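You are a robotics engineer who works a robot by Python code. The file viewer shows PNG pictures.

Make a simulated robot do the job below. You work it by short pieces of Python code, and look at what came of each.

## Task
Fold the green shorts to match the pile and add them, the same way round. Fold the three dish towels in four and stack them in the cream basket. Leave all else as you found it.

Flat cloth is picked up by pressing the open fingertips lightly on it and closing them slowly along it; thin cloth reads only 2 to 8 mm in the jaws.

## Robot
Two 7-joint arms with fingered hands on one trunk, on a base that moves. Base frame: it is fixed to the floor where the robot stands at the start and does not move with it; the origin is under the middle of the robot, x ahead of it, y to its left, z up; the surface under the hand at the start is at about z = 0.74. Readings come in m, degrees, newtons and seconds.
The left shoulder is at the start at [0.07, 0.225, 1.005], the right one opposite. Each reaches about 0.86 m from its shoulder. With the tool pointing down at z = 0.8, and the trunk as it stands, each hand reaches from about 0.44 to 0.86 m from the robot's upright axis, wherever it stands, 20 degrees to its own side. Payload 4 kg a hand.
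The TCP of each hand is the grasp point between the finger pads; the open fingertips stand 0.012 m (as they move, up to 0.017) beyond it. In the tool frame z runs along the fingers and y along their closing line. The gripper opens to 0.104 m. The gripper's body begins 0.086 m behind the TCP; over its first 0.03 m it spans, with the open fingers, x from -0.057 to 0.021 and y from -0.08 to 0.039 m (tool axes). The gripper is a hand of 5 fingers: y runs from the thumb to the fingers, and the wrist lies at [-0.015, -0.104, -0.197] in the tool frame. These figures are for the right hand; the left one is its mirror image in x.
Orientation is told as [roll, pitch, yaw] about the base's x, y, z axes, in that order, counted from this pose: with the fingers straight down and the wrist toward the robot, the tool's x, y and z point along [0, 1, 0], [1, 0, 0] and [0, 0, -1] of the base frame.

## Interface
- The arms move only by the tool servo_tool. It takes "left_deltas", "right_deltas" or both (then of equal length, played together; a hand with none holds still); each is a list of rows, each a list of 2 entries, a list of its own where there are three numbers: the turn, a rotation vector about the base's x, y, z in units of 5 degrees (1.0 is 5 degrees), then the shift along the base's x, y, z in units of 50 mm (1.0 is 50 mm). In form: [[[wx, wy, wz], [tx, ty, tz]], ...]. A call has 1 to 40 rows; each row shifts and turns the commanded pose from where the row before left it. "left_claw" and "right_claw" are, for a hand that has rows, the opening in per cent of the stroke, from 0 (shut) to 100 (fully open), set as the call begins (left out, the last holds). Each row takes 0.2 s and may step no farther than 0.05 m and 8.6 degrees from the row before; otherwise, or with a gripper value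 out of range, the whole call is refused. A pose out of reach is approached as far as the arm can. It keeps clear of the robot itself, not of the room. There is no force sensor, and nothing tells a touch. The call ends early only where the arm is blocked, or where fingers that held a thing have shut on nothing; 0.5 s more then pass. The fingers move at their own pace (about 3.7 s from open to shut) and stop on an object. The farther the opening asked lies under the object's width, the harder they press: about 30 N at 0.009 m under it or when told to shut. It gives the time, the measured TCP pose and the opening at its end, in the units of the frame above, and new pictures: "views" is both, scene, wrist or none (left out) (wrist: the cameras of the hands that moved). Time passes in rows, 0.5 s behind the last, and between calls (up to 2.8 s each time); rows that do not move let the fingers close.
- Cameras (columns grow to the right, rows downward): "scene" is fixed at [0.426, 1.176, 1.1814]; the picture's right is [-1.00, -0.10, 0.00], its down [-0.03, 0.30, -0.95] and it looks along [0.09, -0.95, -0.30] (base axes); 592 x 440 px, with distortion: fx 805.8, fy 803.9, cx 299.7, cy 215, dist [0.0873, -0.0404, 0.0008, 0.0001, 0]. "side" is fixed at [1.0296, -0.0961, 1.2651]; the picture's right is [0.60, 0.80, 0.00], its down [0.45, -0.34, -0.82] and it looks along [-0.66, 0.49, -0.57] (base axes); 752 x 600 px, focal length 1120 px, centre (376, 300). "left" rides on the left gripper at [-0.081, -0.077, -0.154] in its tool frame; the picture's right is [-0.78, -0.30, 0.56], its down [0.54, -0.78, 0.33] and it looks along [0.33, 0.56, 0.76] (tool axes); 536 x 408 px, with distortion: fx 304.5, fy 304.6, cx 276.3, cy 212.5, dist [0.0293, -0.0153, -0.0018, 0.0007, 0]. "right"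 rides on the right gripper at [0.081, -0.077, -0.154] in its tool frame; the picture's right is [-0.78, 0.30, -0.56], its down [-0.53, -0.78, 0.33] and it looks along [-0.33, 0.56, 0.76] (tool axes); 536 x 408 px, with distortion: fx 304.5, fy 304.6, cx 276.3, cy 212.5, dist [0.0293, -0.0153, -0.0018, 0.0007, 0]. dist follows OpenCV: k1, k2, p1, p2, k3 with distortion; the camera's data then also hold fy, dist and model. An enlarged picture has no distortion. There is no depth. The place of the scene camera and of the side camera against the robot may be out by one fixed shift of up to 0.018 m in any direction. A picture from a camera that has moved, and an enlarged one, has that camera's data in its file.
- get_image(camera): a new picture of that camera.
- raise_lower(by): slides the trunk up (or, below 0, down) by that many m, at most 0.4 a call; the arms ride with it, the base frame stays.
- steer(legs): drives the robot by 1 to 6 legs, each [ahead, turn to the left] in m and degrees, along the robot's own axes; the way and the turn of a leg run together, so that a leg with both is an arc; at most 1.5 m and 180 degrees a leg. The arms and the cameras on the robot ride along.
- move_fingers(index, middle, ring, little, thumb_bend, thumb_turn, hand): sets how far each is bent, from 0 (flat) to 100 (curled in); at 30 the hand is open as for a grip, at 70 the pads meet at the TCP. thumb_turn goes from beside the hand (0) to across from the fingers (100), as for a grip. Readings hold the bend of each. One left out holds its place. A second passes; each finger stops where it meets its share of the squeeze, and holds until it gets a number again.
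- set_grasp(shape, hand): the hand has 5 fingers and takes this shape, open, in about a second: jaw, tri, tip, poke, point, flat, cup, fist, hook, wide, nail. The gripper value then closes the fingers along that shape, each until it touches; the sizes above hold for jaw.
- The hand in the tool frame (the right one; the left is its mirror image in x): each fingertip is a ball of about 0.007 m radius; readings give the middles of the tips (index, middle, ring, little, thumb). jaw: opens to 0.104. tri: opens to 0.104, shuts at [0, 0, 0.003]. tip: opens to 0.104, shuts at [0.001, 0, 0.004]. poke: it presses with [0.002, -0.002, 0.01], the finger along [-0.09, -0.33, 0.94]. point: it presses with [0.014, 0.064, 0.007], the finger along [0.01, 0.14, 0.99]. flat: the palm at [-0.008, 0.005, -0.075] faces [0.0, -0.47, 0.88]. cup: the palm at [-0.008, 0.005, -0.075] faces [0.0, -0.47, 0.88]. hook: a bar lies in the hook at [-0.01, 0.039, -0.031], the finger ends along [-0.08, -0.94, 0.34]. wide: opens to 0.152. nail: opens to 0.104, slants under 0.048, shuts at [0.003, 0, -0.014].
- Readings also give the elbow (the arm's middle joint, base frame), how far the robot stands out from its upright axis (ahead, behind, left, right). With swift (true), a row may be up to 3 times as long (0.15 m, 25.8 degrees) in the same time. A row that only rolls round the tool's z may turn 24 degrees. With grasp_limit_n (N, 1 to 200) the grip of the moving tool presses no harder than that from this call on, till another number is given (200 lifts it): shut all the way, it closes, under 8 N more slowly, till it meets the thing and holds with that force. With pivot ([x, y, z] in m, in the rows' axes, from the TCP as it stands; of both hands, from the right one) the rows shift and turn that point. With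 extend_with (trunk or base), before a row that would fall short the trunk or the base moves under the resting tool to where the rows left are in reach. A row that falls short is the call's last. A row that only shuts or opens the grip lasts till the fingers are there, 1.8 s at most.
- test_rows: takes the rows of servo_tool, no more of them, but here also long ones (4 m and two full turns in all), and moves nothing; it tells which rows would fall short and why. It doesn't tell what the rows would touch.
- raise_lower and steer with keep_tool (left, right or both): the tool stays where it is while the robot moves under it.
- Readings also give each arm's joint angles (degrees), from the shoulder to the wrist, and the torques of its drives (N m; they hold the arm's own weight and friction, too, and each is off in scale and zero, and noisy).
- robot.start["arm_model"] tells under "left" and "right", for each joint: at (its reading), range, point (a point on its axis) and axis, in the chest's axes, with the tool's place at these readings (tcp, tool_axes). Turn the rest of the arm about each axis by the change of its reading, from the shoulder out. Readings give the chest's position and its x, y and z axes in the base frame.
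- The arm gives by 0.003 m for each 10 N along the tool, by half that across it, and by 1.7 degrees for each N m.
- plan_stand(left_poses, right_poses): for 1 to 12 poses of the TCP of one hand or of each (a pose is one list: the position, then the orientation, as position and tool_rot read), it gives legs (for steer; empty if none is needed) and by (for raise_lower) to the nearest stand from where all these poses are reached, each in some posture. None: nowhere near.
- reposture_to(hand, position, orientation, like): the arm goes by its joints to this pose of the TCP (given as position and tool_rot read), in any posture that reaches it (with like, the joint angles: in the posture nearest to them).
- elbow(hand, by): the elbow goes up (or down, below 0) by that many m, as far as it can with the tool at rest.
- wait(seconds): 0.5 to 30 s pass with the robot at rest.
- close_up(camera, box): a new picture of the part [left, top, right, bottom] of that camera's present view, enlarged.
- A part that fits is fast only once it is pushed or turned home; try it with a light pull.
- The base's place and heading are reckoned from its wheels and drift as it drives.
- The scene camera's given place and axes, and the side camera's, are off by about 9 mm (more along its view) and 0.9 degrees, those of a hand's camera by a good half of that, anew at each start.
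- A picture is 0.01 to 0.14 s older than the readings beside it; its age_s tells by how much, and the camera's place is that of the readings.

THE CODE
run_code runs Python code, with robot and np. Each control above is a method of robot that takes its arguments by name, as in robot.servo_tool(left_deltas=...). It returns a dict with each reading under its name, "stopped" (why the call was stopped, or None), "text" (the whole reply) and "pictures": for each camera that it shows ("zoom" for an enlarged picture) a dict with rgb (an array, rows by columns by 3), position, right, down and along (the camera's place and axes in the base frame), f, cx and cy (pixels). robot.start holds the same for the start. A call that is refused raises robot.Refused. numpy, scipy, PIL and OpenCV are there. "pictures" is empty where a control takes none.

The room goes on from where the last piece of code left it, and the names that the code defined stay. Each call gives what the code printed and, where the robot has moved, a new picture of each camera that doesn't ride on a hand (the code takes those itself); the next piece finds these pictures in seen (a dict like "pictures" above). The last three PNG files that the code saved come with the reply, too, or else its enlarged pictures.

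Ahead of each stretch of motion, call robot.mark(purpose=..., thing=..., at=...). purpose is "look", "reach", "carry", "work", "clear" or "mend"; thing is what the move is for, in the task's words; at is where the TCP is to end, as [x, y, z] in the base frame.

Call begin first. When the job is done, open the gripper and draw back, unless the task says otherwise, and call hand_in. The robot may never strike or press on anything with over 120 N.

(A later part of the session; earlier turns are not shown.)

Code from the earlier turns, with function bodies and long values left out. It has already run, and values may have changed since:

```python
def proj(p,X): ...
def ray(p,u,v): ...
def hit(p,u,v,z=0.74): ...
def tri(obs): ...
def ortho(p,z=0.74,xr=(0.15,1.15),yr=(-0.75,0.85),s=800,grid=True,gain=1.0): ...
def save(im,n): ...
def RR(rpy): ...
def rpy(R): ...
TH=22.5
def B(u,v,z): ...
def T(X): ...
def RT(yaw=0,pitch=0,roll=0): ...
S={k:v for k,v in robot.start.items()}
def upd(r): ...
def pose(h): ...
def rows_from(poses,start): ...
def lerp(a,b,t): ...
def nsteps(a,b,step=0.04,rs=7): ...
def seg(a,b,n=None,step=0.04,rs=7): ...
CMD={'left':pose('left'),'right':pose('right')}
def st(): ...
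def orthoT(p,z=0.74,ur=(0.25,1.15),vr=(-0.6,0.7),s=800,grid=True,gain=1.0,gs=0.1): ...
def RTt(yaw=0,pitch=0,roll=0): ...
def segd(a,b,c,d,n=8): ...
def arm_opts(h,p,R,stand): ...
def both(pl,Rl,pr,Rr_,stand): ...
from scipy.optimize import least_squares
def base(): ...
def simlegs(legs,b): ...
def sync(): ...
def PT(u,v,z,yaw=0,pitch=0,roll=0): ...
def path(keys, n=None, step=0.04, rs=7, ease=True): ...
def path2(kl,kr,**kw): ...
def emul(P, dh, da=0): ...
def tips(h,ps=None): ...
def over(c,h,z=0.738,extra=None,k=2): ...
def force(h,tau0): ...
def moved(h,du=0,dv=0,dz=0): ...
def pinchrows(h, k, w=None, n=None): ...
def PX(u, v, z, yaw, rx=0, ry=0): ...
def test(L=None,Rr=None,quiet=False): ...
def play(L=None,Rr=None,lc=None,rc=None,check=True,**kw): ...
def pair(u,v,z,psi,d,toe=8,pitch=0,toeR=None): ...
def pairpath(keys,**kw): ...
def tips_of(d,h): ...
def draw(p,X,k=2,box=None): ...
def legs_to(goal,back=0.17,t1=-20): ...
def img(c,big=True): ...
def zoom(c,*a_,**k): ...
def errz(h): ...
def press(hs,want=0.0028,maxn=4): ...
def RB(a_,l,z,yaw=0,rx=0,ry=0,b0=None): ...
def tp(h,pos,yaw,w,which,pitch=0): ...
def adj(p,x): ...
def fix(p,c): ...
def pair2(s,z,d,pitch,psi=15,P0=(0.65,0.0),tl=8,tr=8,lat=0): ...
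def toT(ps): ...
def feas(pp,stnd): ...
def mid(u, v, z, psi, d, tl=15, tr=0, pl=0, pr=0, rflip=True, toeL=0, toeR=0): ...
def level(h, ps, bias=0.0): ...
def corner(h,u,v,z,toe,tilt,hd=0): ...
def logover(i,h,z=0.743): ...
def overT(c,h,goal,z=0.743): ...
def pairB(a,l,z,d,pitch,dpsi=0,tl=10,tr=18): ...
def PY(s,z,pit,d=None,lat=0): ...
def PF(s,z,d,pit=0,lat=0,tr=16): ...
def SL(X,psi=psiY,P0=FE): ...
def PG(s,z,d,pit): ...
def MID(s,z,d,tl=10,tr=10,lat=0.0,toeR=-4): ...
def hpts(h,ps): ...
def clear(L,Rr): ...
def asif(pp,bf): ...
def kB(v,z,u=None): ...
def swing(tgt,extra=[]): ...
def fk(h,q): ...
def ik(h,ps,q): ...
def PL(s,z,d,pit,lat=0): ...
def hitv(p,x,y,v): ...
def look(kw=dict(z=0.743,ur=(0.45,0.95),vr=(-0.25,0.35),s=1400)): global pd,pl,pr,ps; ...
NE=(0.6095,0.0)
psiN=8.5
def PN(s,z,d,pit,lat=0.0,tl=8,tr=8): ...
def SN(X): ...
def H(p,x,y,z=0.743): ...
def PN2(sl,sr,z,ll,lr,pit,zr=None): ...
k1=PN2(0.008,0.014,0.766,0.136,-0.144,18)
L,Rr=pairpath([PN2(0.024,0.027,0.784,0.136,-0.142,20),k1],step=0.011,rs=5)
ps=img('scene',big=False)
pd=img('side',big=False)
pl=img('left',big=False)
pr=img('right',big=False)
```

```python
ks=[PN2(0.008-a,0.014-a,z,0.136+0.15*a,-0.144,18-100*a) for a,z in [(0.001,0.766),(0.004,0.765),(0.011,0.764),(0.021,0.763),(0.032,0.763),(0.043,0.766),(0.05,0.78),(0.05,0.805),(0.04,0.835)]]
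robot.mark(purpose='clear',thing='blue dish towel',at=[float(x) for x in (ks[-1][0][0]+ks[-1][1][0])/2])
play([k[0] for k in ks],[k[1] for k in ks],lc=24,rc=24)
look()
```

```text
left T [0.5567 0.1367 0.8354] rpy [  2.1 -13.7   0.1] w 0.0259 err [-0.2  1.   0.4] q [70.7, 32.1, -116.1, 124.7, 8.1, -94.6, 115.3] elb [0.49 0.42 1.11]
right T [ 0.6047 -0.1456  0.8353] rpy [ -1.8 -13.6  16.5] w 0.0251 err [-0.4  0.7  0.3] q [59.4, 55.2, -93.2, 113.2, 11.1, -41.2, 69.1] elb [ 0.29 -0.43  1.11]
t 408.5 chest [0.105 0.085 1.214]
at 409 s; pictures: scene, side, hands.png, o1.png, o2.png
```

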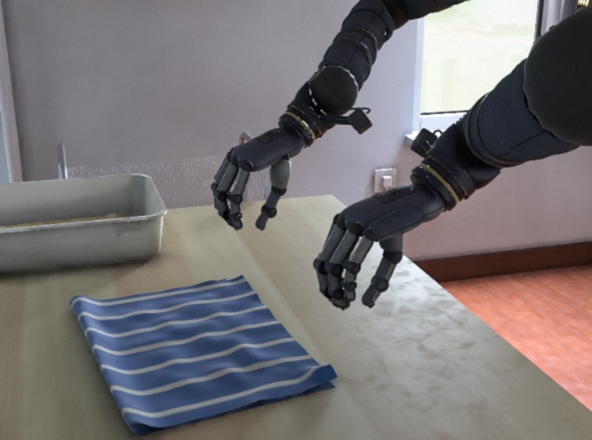

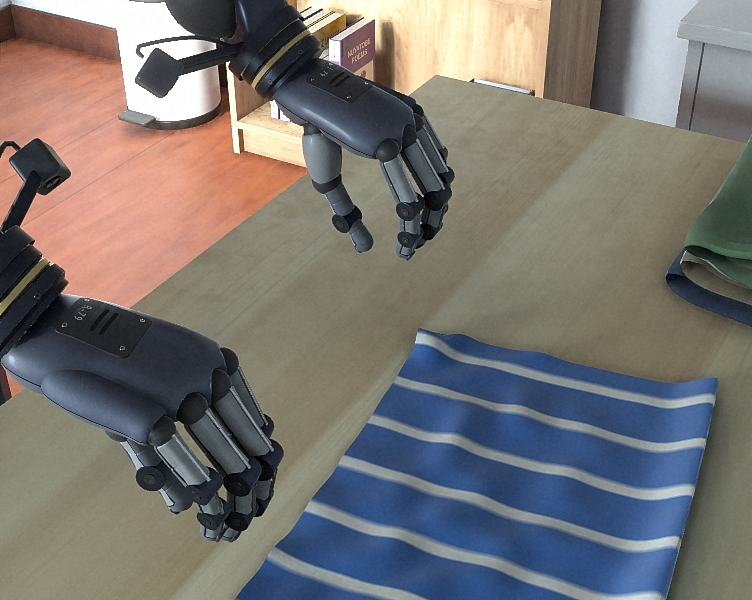

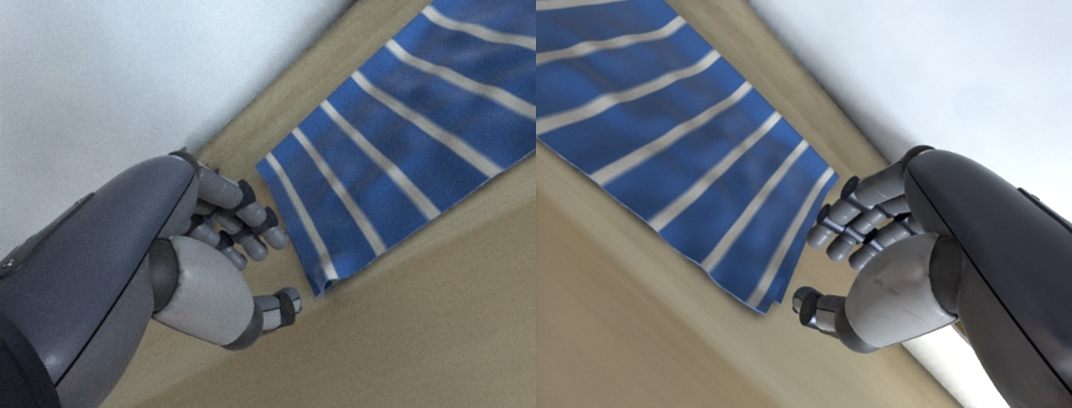

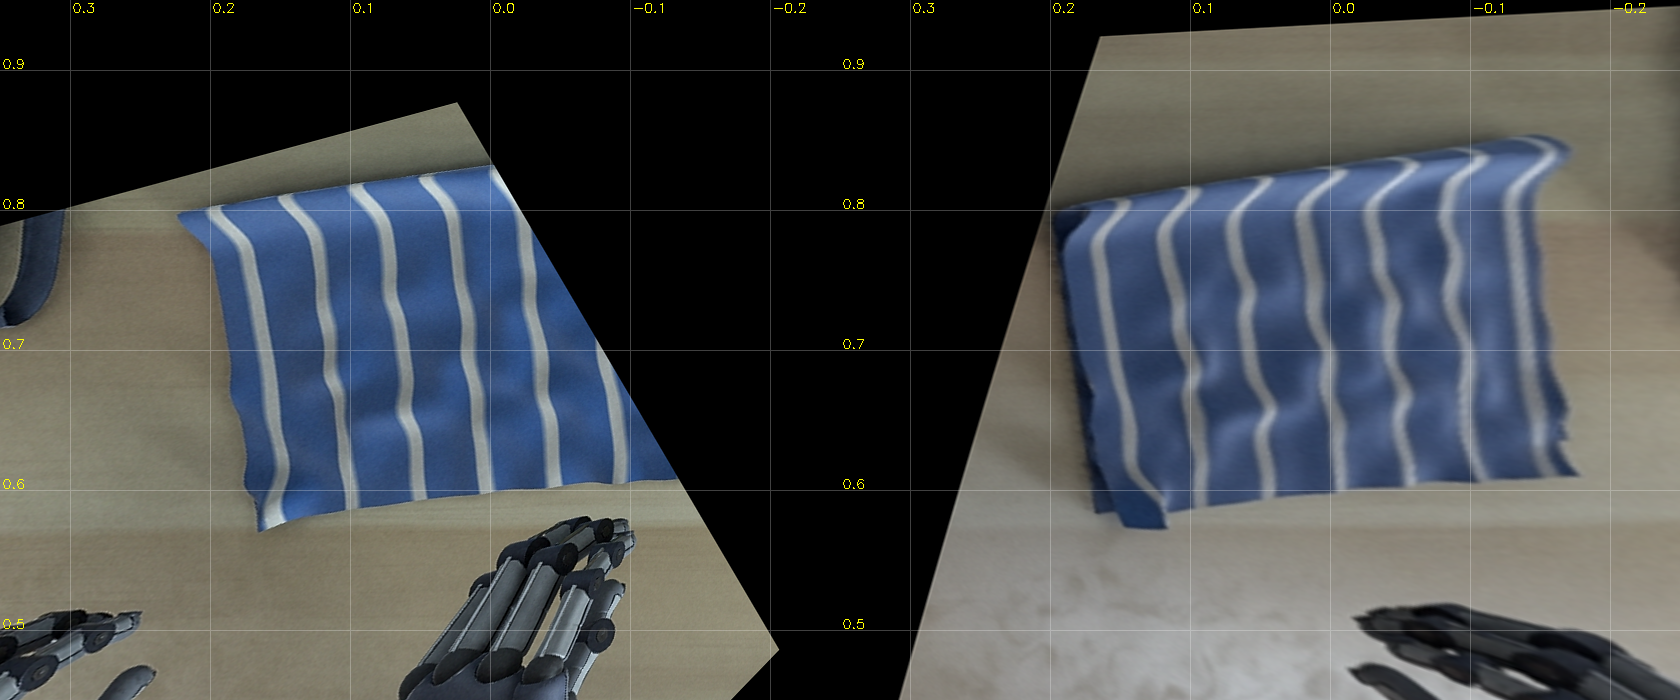

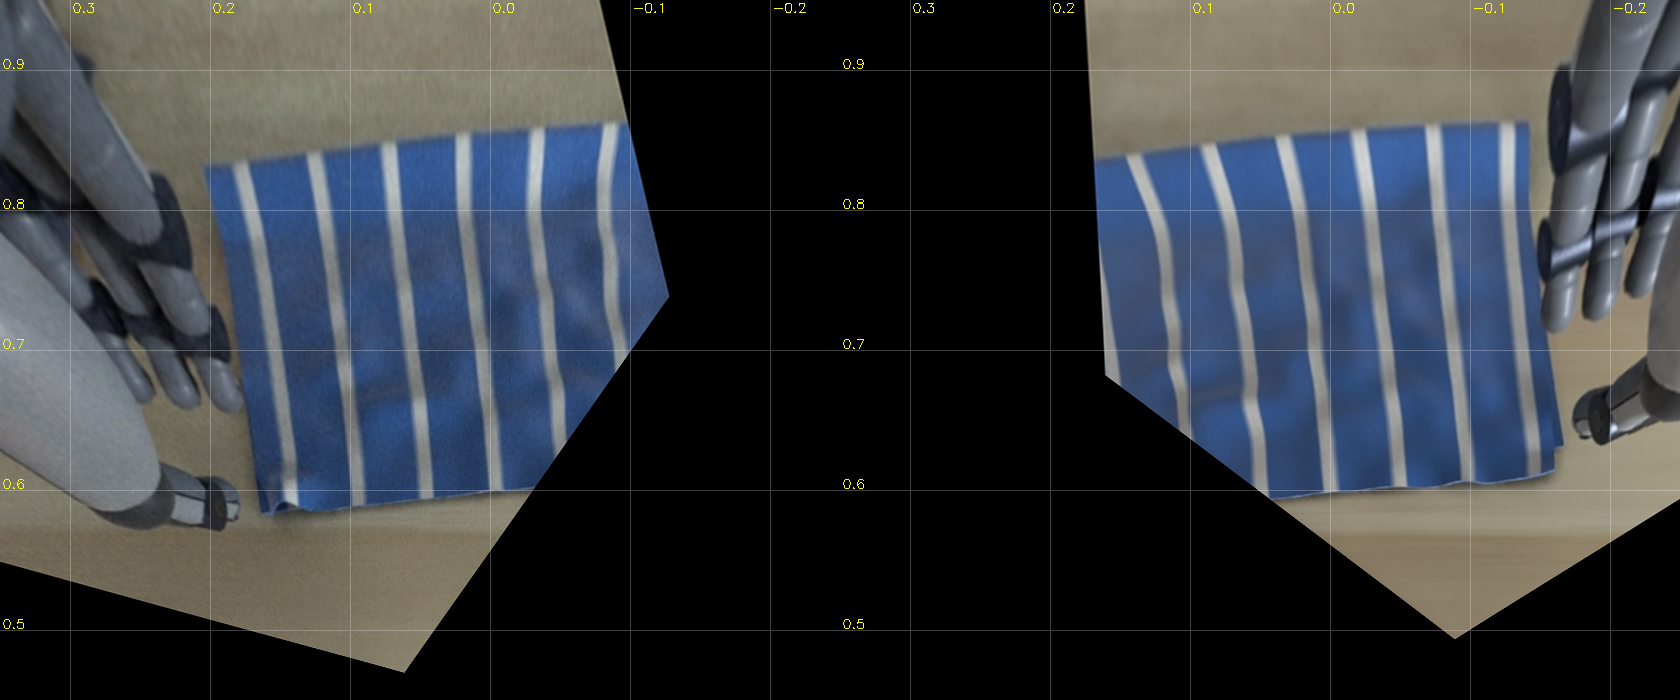

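```python
print('fold L',SN(tri([(pd,716,379),(ps,125,409)])[0]), 'fold R',H(ps,74,296,0.76))
for nm,(p,x,y) in dict(c_hem_l=(pl,493,171),c_hem_r=(pr,600-536,178),c_side=(pd,341,461),c_side2=(pd,500,505),c_side3=(pd,600,532)).items(): print(nm,H(p,x,y,0.748))
print('corners R top/bottom',H(pr,766-536,315,0.745),H(pr,781-536,303),'L bottom',H(pl,316,297))
def MN(s,z,d,tl=10,tr=10,lat=0.0,toeR=-4,psi=None):
    c_,s_=np.cos(np.radians(psiN)),np.sin(np.radians(psiN))
    return mid(NE[0]+s*c_-lat*s_,NE[1]+s*s_+lat*c_,z,psi or psiN,d,tl,tr,toeR=toeR)
hov=MN(0.106,0.79,0.168);low=MN(0.106,0.7525,0.168)
m=[lerp(CMD[h],hov[i],0.5) for i,h in enumerate(['left','right'])]
m=[(m[0][0]+B(0.01,0.02,0.025),m[0][1]),(m[1][0]+B(-0.01,-0.02,0.025),m[1][1])]
L,Rr=pairpath([m,hov,low],step=0.035,rs=8);print(len(L),test(L,Rr),clear(L,Rr))
```

```text
fold L [0.2208 0.1574 0.7684] fold R [ 0.2158 -0.1611  0.76  ]
c_hem_l [-0.0098 -0.0014  0.748 ]
c_hem_r [-0.0094 -0.0012  0.748 ]
c_side [-0.0074 -0.0021  0.748 ]
c_side2 [ 0.106  -0.0016  0.748 ]
c_side3 [ 0.172  -0.0008  0.748 ]
corners R top/bottom [-0.0201 -0.1595  0.745 ] [-0.0013 -0.1687  0.743 ] L bottom [-0.0022  0.1652  0.743 ]
every row is in reach
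14 True [0.154, 0.163, 0.173, 0.185, 0.198, 0.208, 0.191, 0.157, 0.131, 0.107, 0.097, 0.099, 0.1, 0.099]
at 409 s; pictures: scene, side
```

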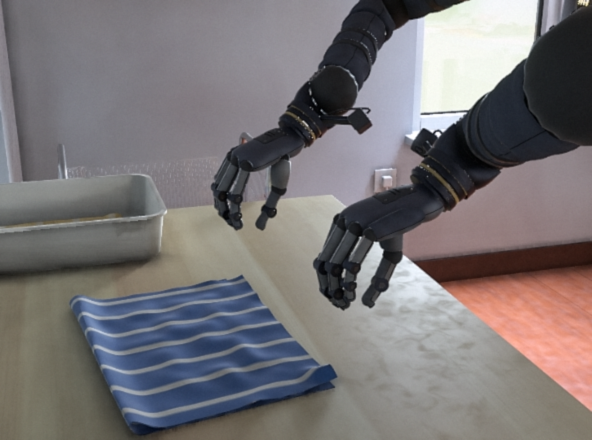

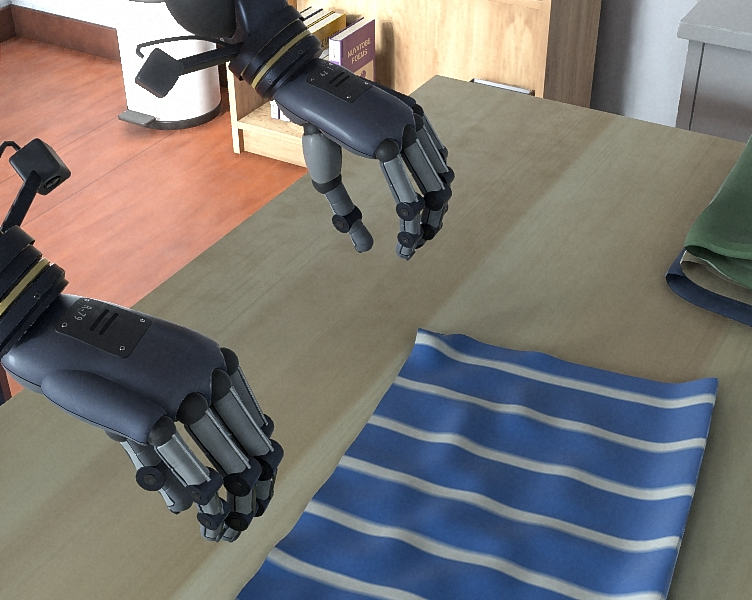

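```python
sM,dM=0.103,0.164
hov=MN(sM,0.795,dM)
robot.mark(purpose='reach',thing='blue dish towel',at=[float(x) for x in (hov[0][0]+hov[1][0])/2])
m=[lerp(CMD[h],hov[i],0.5) for i,h in enumerate(['left','right'])]
m=[(m[0][0]+B(0.01,0.02,0.022),m[0][1]),(m[1][0]+B(-0.01,-0.02,0.022),m[1][1])]
L,Rr=pairpath([m,hov],step=0.03,rs=7.5);print(len(L),min(clear(L,Rr)))
play(L,Rr,lc=40,rc=40)
pl=img('left',big=False);pr=img('right',big=False)
low=MN(sM,0.7525,dM);lowL=level('left',low[0]);lowR=level('right',low[1])
overT('left','left',lowL,z=0.748);overT('right','right',lowR,z=0.748)
for h,g in(('left',lowL),('right',lowR)): print(h,[SN(g[0]+g[1]@np.array(t)) for t in S[h+'_fingertips']])
```

```text
13 0.098
left T [0.7915 0.0278 0.7951] rpy [  9.9   0.  -81.6] w 0.0413 err [-1.   0.5  0.1] q [82.4, 2.0, -140.5, 36.3, -4.7, 31.6, 93.7] elb [0.53 0.26 1.16]
right T [0.6306 0.0042 0.795 ] rpy [-10.1  -0.8  94.5] w 0.0405 err [ 0.3  1.1 -0. ] q [95.4, 9.4, -146.7, 77.2, 12.5, 22.7, 58.2] elb [ 0.47 -0.23  1.23]
t 411.8 chest [0.105 0.085 1.214]
left [array([ 0.1798, -0.0268,  0.7485]), array([ 0.1971, -0.0284,  0.7523]), array([ 0.2126, -0.0292,  0.7586]), array([ 0.2253, -0.03  ,  0.774 ]), array([0.185 , 0.028 , 0.7485])]
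right [array([0.0176, 0.0278, 0.748 ]), array([0.0349, 0.027 , 0.7516]), array([0.0496, 0.0264, 0.7576]), array([0.0626, 0.0276, 0.7726]), array([ 0.0191, -0.0289,  0.748 ])]
at 412 s; pictures: scene, side, left_o.png, right_o.png
```

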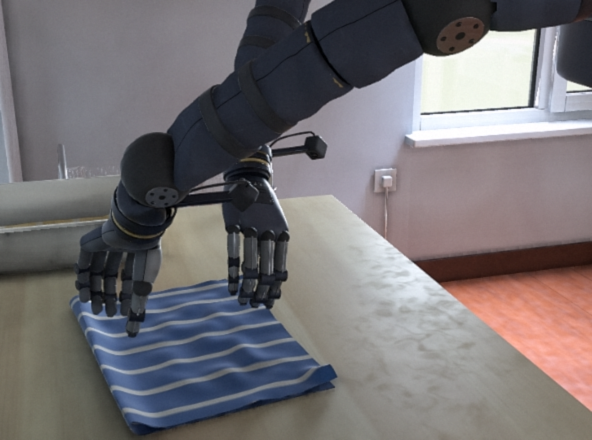

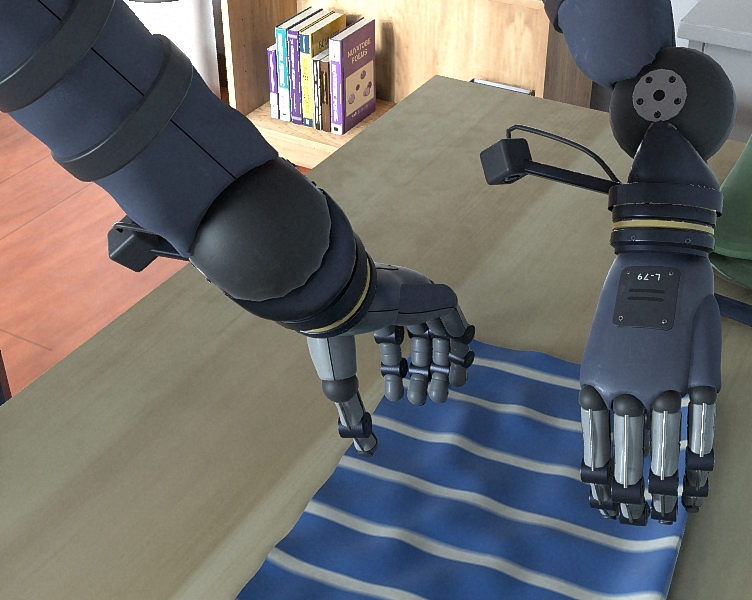

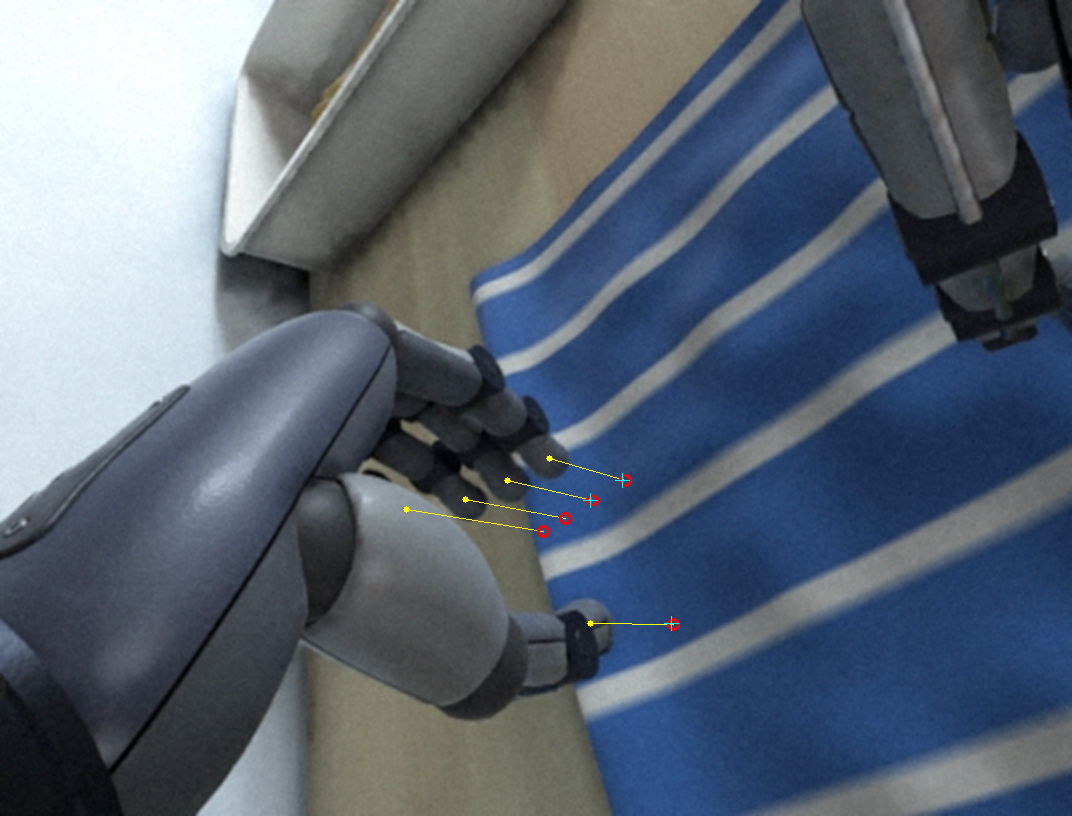

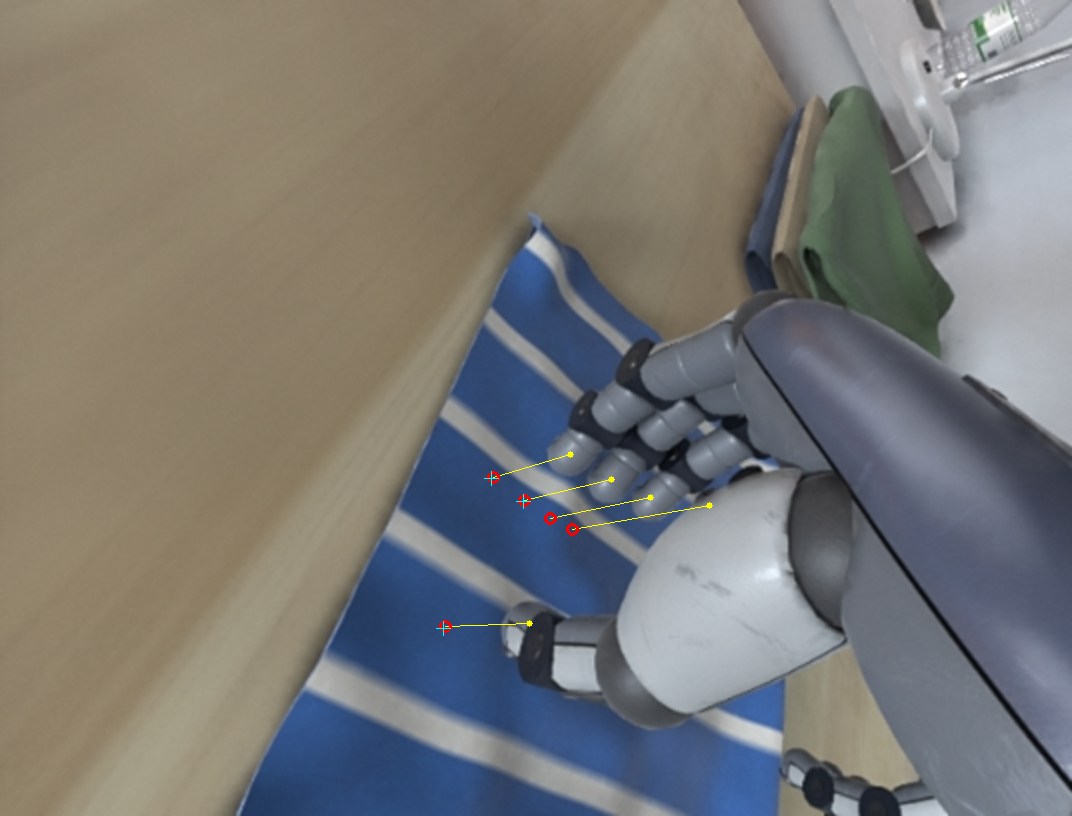

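```python
sM,dM=0.1045,0.161
low=MN(sM,0.7535,dM);lowL=level('left',low[0]);lowR=level('right',low[1])
robot.mark(purpose='reach',thing='blue dish towel',at=[float(x) for x in (low[0][0]+low[1][0])/2])
up=lambda p,dz:(p[0]+[0,0,dz],p[1])
play([up(lowL,0.024),up(lowL,0.011),up(lowL,0.004),lowL],[up(lowR,0.024),up(lowR,0.011),up(lowR,0.004),lowR])
print([errz(h) for h in CMD])
press(['left','right'])
print([errz(h) for h in CMD])
play([CMD['left']]*9,[CMD['right']]*9,lc=0,rc=0,check=False)
k1=MN(sM,0.83,dM,tl=11,tr=11,toeR=-2)
robot.mark(purpose='work',thing='blue dish towel',at=[float(x) for x in (k1[0][0]+k1[1][0])/2])
L=[lerp(CMD['left'],k1[0],t) for t in (0.08,0.2,0.36,0.56,0.78,1)];Rr=[lerp(CMD['right'],k1[1],t) for t in (0.08,0.2,0.36,0.56,0.78,1)]
play(L,Rr)
ps=img('scene',big=False);pd=img('side',big=False);pl=img('left',big=False);pr=img('right',big=False)
save(np.hstack([pl['rgb'],pr['rgb']]),'hands')
b=zoom('scene',[60,240,350,440],'z2')
```

```text
left T [0.7923 0.0285 0.755 ] rpy [  9.9  -1.6 -81.6] w 0.0416 err [-0.2  1.1  1.5] q [71.6, -0.3, -128.9, 21.5, -13.7, 36.9, 90.2] elb [0.51 0.24 1.1 ]
right T [0.6334 0.0051 0.7542] rpy [-9.9 -1.4 94.4] w 0.0408 err [0.1 1.6 0.7] q [85.9, 11.4, -139.6, 69.8, -2.0, 24.0, 65.3] elb [ 0.46 -0.24  1.18]
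t 413.1 chest [0.105 0.085 1.214]
[np.float64(0.0015000000000000568), np.float64(0.0007000000000000339)]
left T [0.7922 0.0284 0.7548] rpy [ 10.   -1.6 -81.6] w 0.0421 err [-0.3  1.1  2.6] q [71.4, -0.5, -128.9, 20.8, -13.6, 37.1, 90.0] elb [0.51 0.24 1.1 ]
right T [0.6331 0.0051 0.7541] rpy [-10.   -1.3  94.4] w 0.0402 err [-0.1  1.5  3.6] q [85.8, 11.4, -139.7, 69.8, -1.9, 23.8, 65.3] elb [ 0.46 -0.24  1.18]
t 413.8 chest [0.104 0.085 1.214]
[np.float64(0.0026000000000000467), np.float64(0.0036000000000000476)]
left T [0.792  0.0276 0.7551] rpy [ 10.   -1.6 -81.6] w 0.0 err [-0.5  0.3  2.9] q [71.4, -0.5, -128.9, 20.9, -13.7, 37.1, 90.2] elb [0.51 0.24 1.1 ]
right T [0.6333 0.0057 0.7545] rpy [-10.   -1.5  94.5] w 0.0 err [0.  2.1 4. ] q [85.8, 11.5, -139.5, 69.7, -1.9, 24.0, 65.1] elb [ 0.46 -0.24  1.18]
t 417.5 chest [0.104 0.085 1.214]
left T [0.7926 0.0284 0.8297] rpy [ 11.2   0.  -81.5] w 0.0 err [ 0.1  1.  -0.3] q [83.6, 9.1, -122.9, 45.5, -36.3, 30.8, 111.0] elb [0.53 0.29 1.17]
right T [0.6338 0.0043 0.8302] rpy [-11.   -0.5  96.3] w 0.0 err [0.5 0.7 0.2] q [97.3, 14.2, -139.7, 80.6, -7.6, 23.8, 73.6] elb [ 0.46 -0.26  1.24]
t 419.3 chest [0.106 0.085 1.214]
at 419 s; pictures: scene, side, hands.png, z2.png
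```

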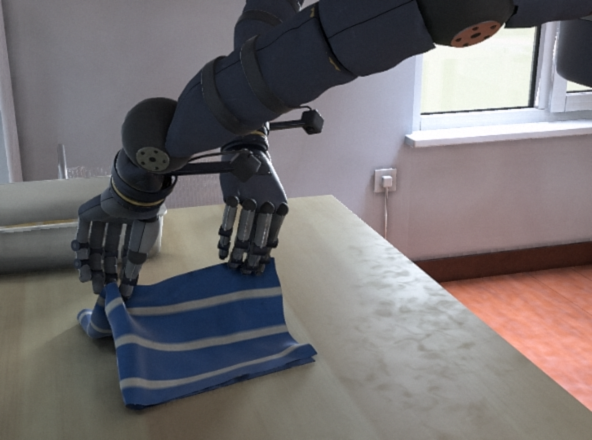

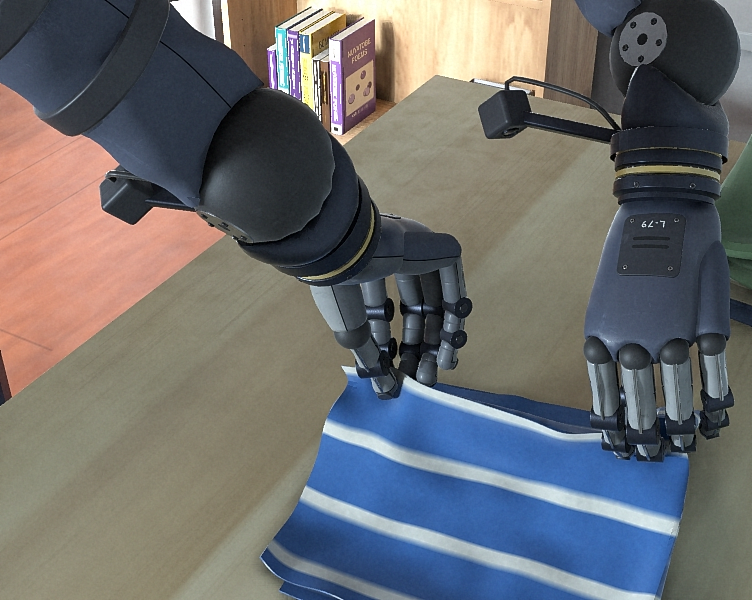

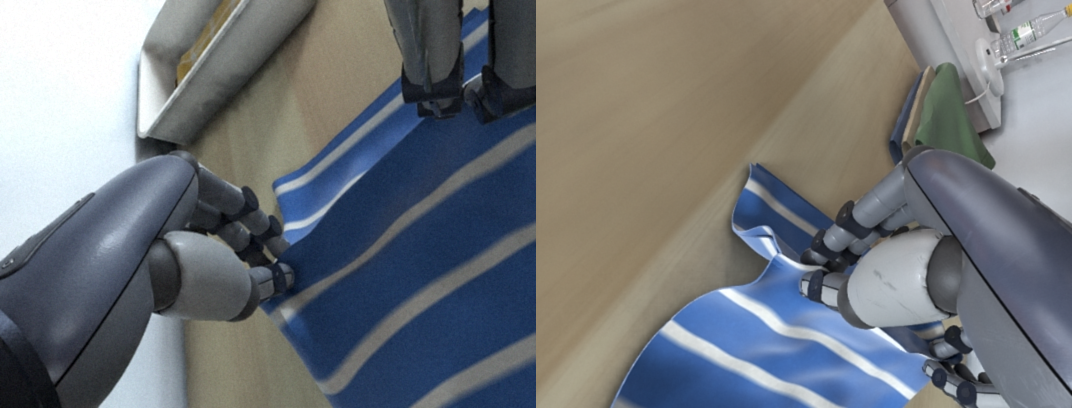

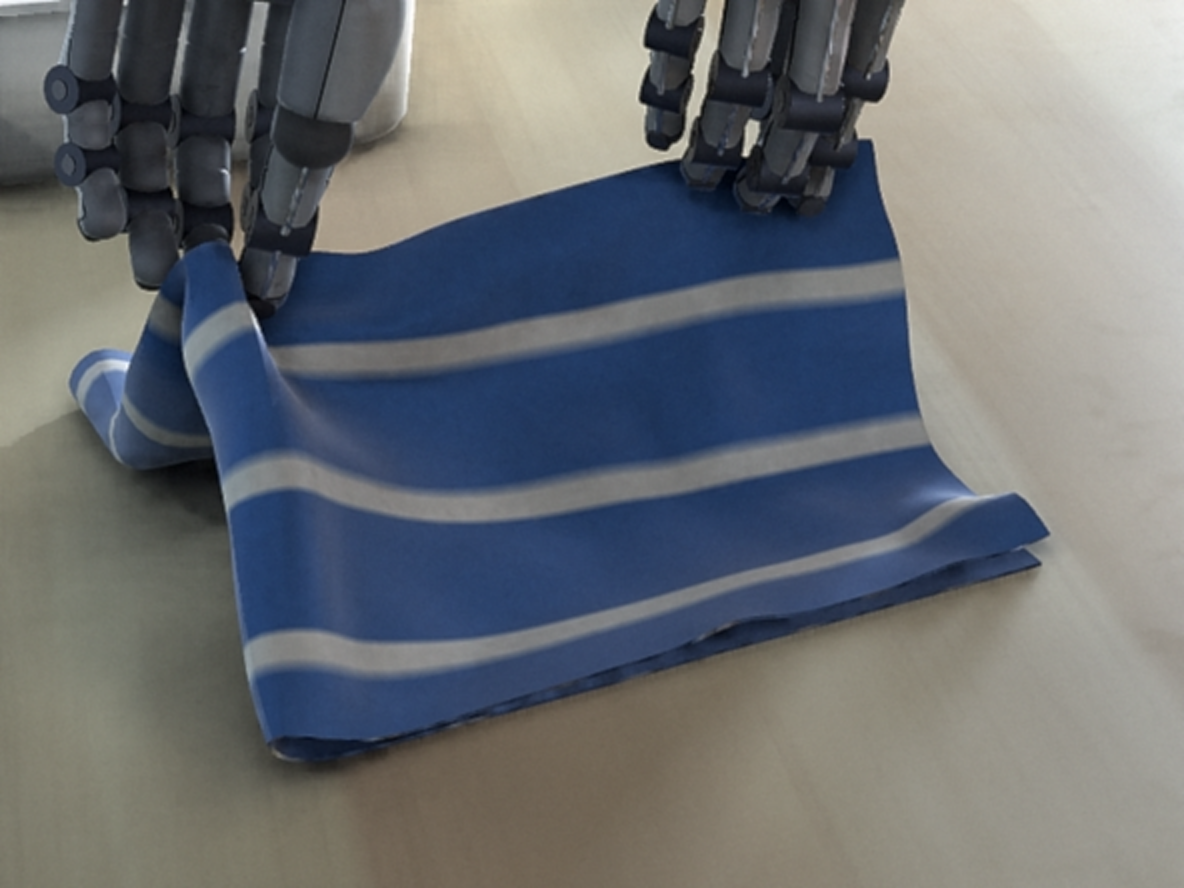

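```python
a=zoom('right',[160,170,330,320],'z1');b=zoom('left',[220,190,380,350],'z2')
b0=base();print(b0)
bf=(0.297,-0.135,-41.3);uB=0.870;dB=dM
f=lambda x:simlegs([[0,x[0]],[x[1],bf[2]-b0[2]-x[0]]],b0)[:2]-np.array(bf[:2])
x=least_squares(f,[-50,0.28]).x;print(x,bf[2]-b0[2]-x[0])
tgt=asif(mid(0.84,-0.415,1.02,-12,dB,14,14),bf);print([ (T(p).round(3),(rpy(R)-[0,0,TH]).round(0)) for p,R in tgt])
up1=MN(sM,0.94,dM,tl=13,tr=13,toeR=0)
L,Rr=pairpath([up1,tgt],step=0.03,rs=6);print(len(L),test(L,Rr),clear(L,Rr))
```

```text
(np.float64(0.10653394851138626), np.float64(0.08316151642781235), -7.5)
[-48.95478819   0.29045216] 15.154788192615428
[(array([0.788, 0.182, 1.02 ]), array([ 14.,   0., -68.])), (array([0.639, 0.123, 1.02 ]), array([-14.,   0., 112.]))]
every row is in reach
11 True [0.096, 0.098, 0.099, 0.099, 0.096, 0.095, 0.094, 0.092, 0.091, 0.089, 0.088]
at 419 s; pictures: scene, side, z1.png, z2.png
```

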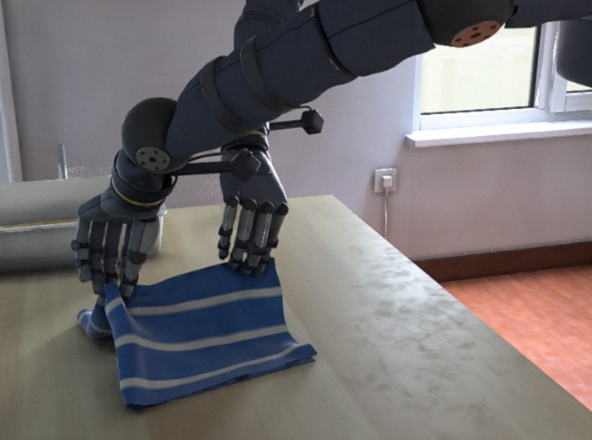

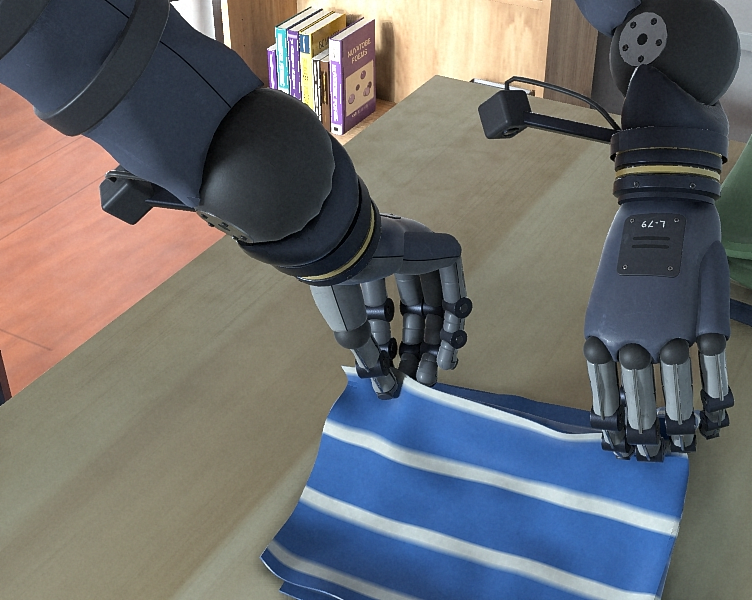

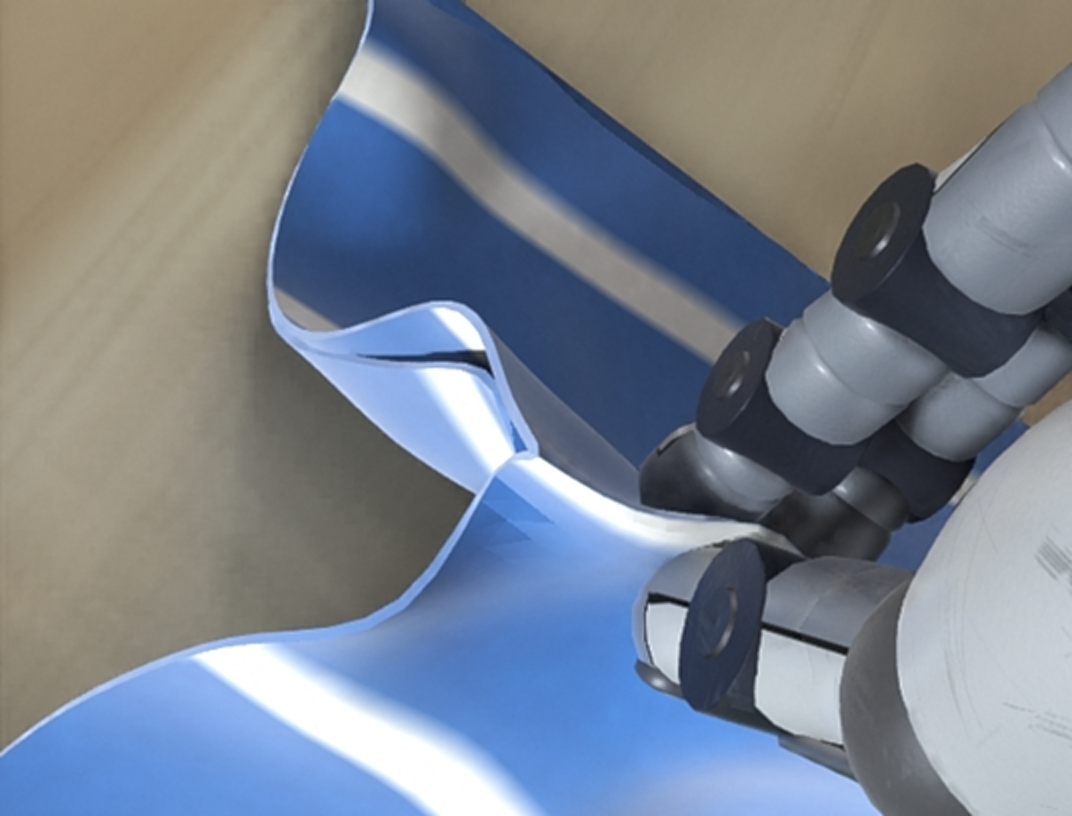

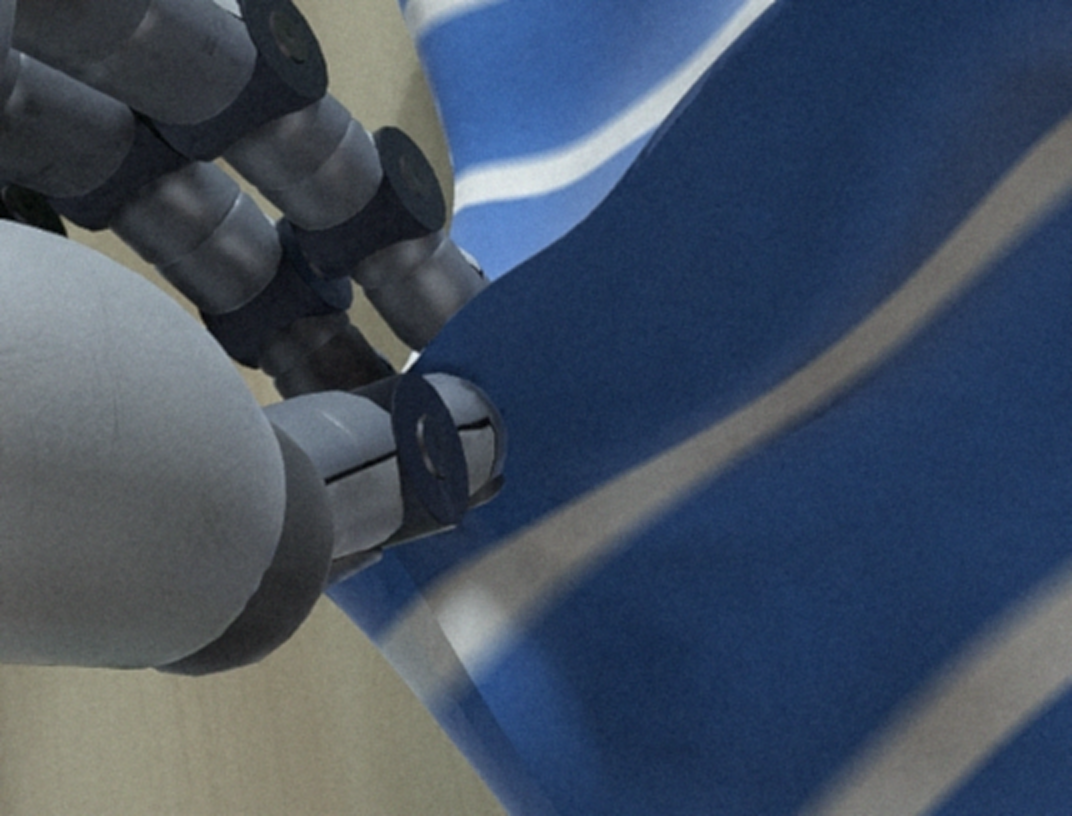

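```python
robot.mark(purpose='carry',thing='blue dish towel',at=[float(x) for x in B(0.84,-0.415,1.02)])
L,Rr=pairpath([up1,tgt],step=0.025,rs=5)
play(L,Rr)
ps=img('scene',big=False);pd=img('side',big=False)
b0=base()
f=lambda x:simlegs([[0.04,x[0]],[x[1],bf[2]-b0[2]-x[0]]],b0)[:2]-np.array(bf[:2])
x=least_squares(f,[-50,0.28]).x;legs=[[0.04,float(x[0])],[float(x[1]),float(bf[2]-b0[2]-x[0])]];print(legs,simlegs(legs,b0))
# lower edge of the hanging towel
a=zoom('scene',[100,120,330,360],'z1')
```

```text
left T [0.7883 0.1829 1.0205] rpy [ 13.8  -0.1 -68.1] w 0.0 err [0.1 0.5 0.5] q [114.2, 35.6, -130.4, 80.0, -52.3, 31.6, 139.0] elb [0.48 0.44 1.32]
right T [0.6393 0.1235 1.0201] rpy [-1.390e+01 -1.000e-01  1.118e+02] w 0.0 err [0.6 0.9 0.1] q [110.2, 6.2, -120.8, 76.6, -24.8, 44.3, 94.2] elb [ 0.45 -0.21  1.32]
t 422.8 chest [0.106 0.084 1.213]
[[0.04, -53.39222705310519], [0.2537207454374877, 19.59222705310519]] [  0.297  -0.135 -41.3  ]
at 423 s; pictures: scene, side, z1.png
```

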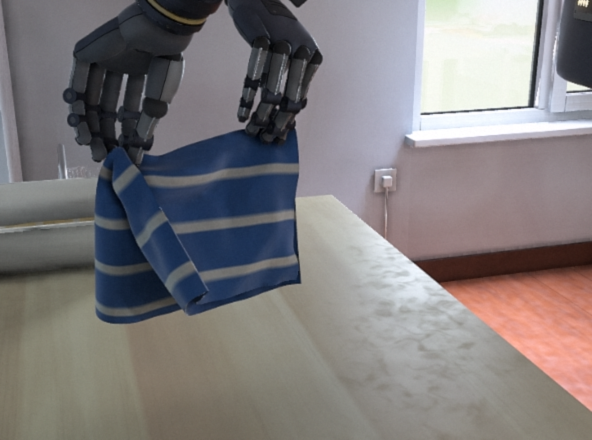

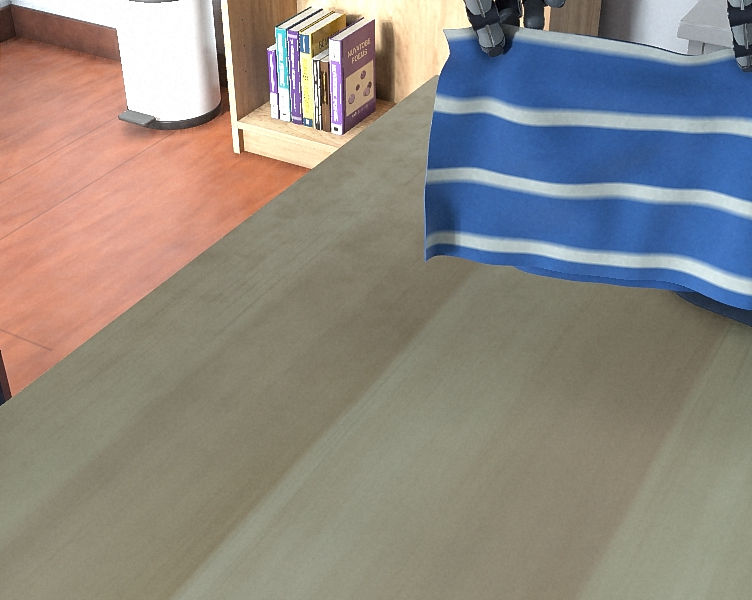

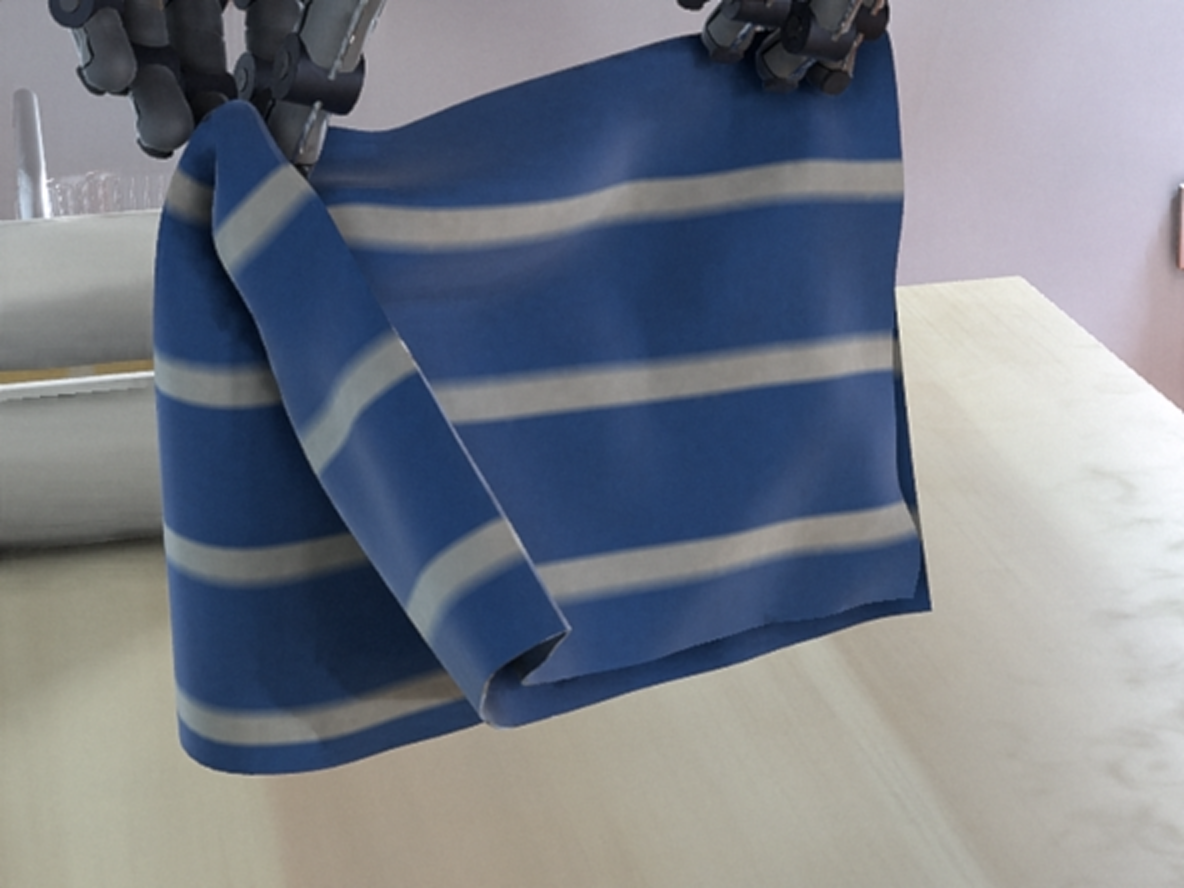

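```python
pl=img('left');pr=img('right')
```

```text
at 426 s; pictures: left.png, right.png
```

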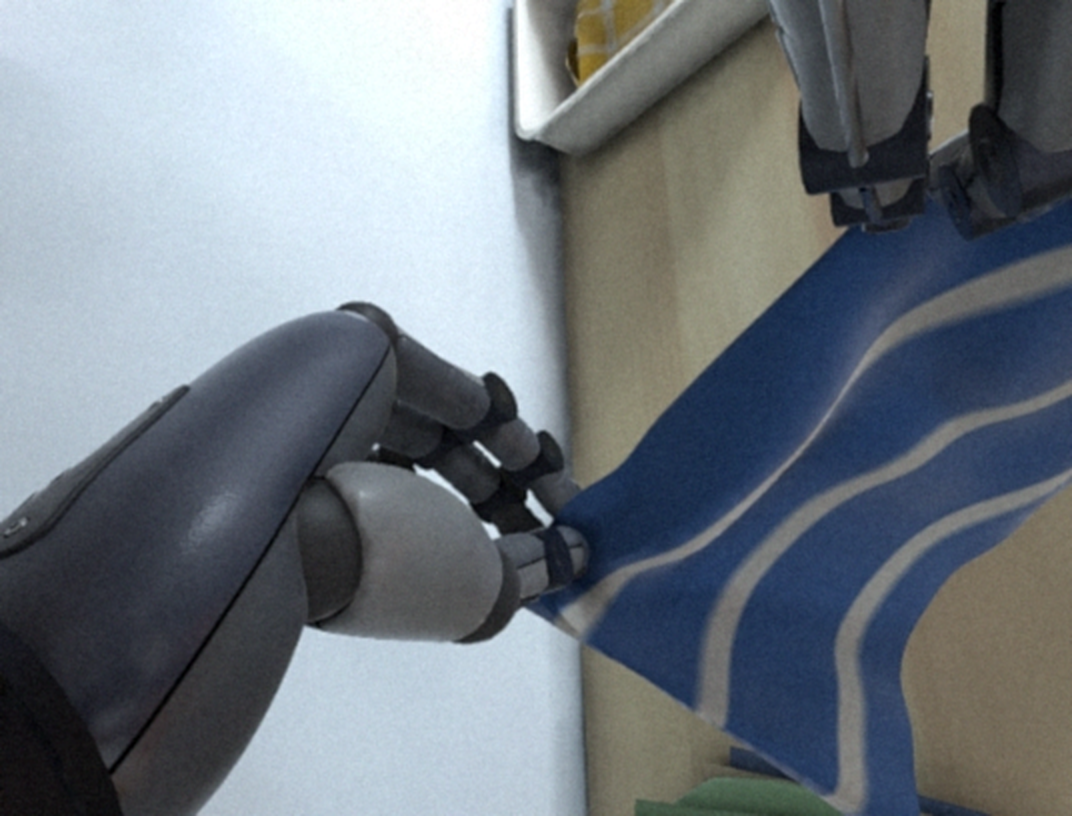

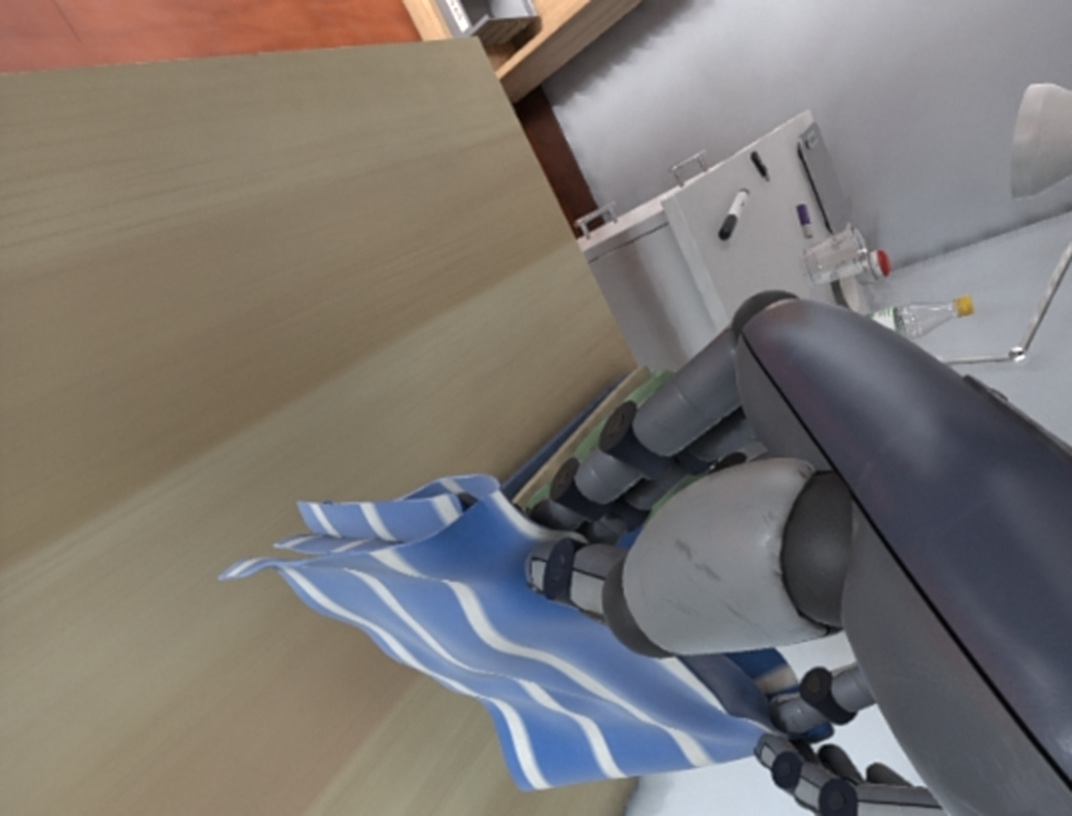

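```python
def MF(X):
    pL,pR=T(pose('left')[0]),T(pose('right')[0]);e=(pL-pR);e[2]=0;e/=np.linalg.norm(e);n=np.array([-e[1],e[0],0]);d=T(X)-pL
    return np.array([d@e,d@n,d[2]]).round(3)
for nm,o in dict(s1_end=[(pl,845/2,805/2),(a,512,535)],s2_end=[(pl,712/2,718/2),(a,402,345)],s3_end=[(pl,572/2,632/2),(a,298,172)],s1_near=[(pr,312/2,503/2),(a,912,520)],rightfar=[(pr,537/2,788/2),(a,180,705)]).items():
    X,e=tri(o);print(nm,MF(X),e)
```

```text
s1_end [-0.009  0.091 -0.079] [0.0014, 0.0014]
s2_end [-0.002  0.059 -0.04 ] [0.0001, 0.0001]
s3_end [ 0.007  0.028 -0.003] [0.0003, 0.0003]
s1_near [-0.186  0.014 -0.142] [0.0018, 0.0018]
rightfar [ 0.019 -0.046 -0.16 ] [0.0055, 0.0055]
at 426 s; pictures: none, as the robot has not moved
```

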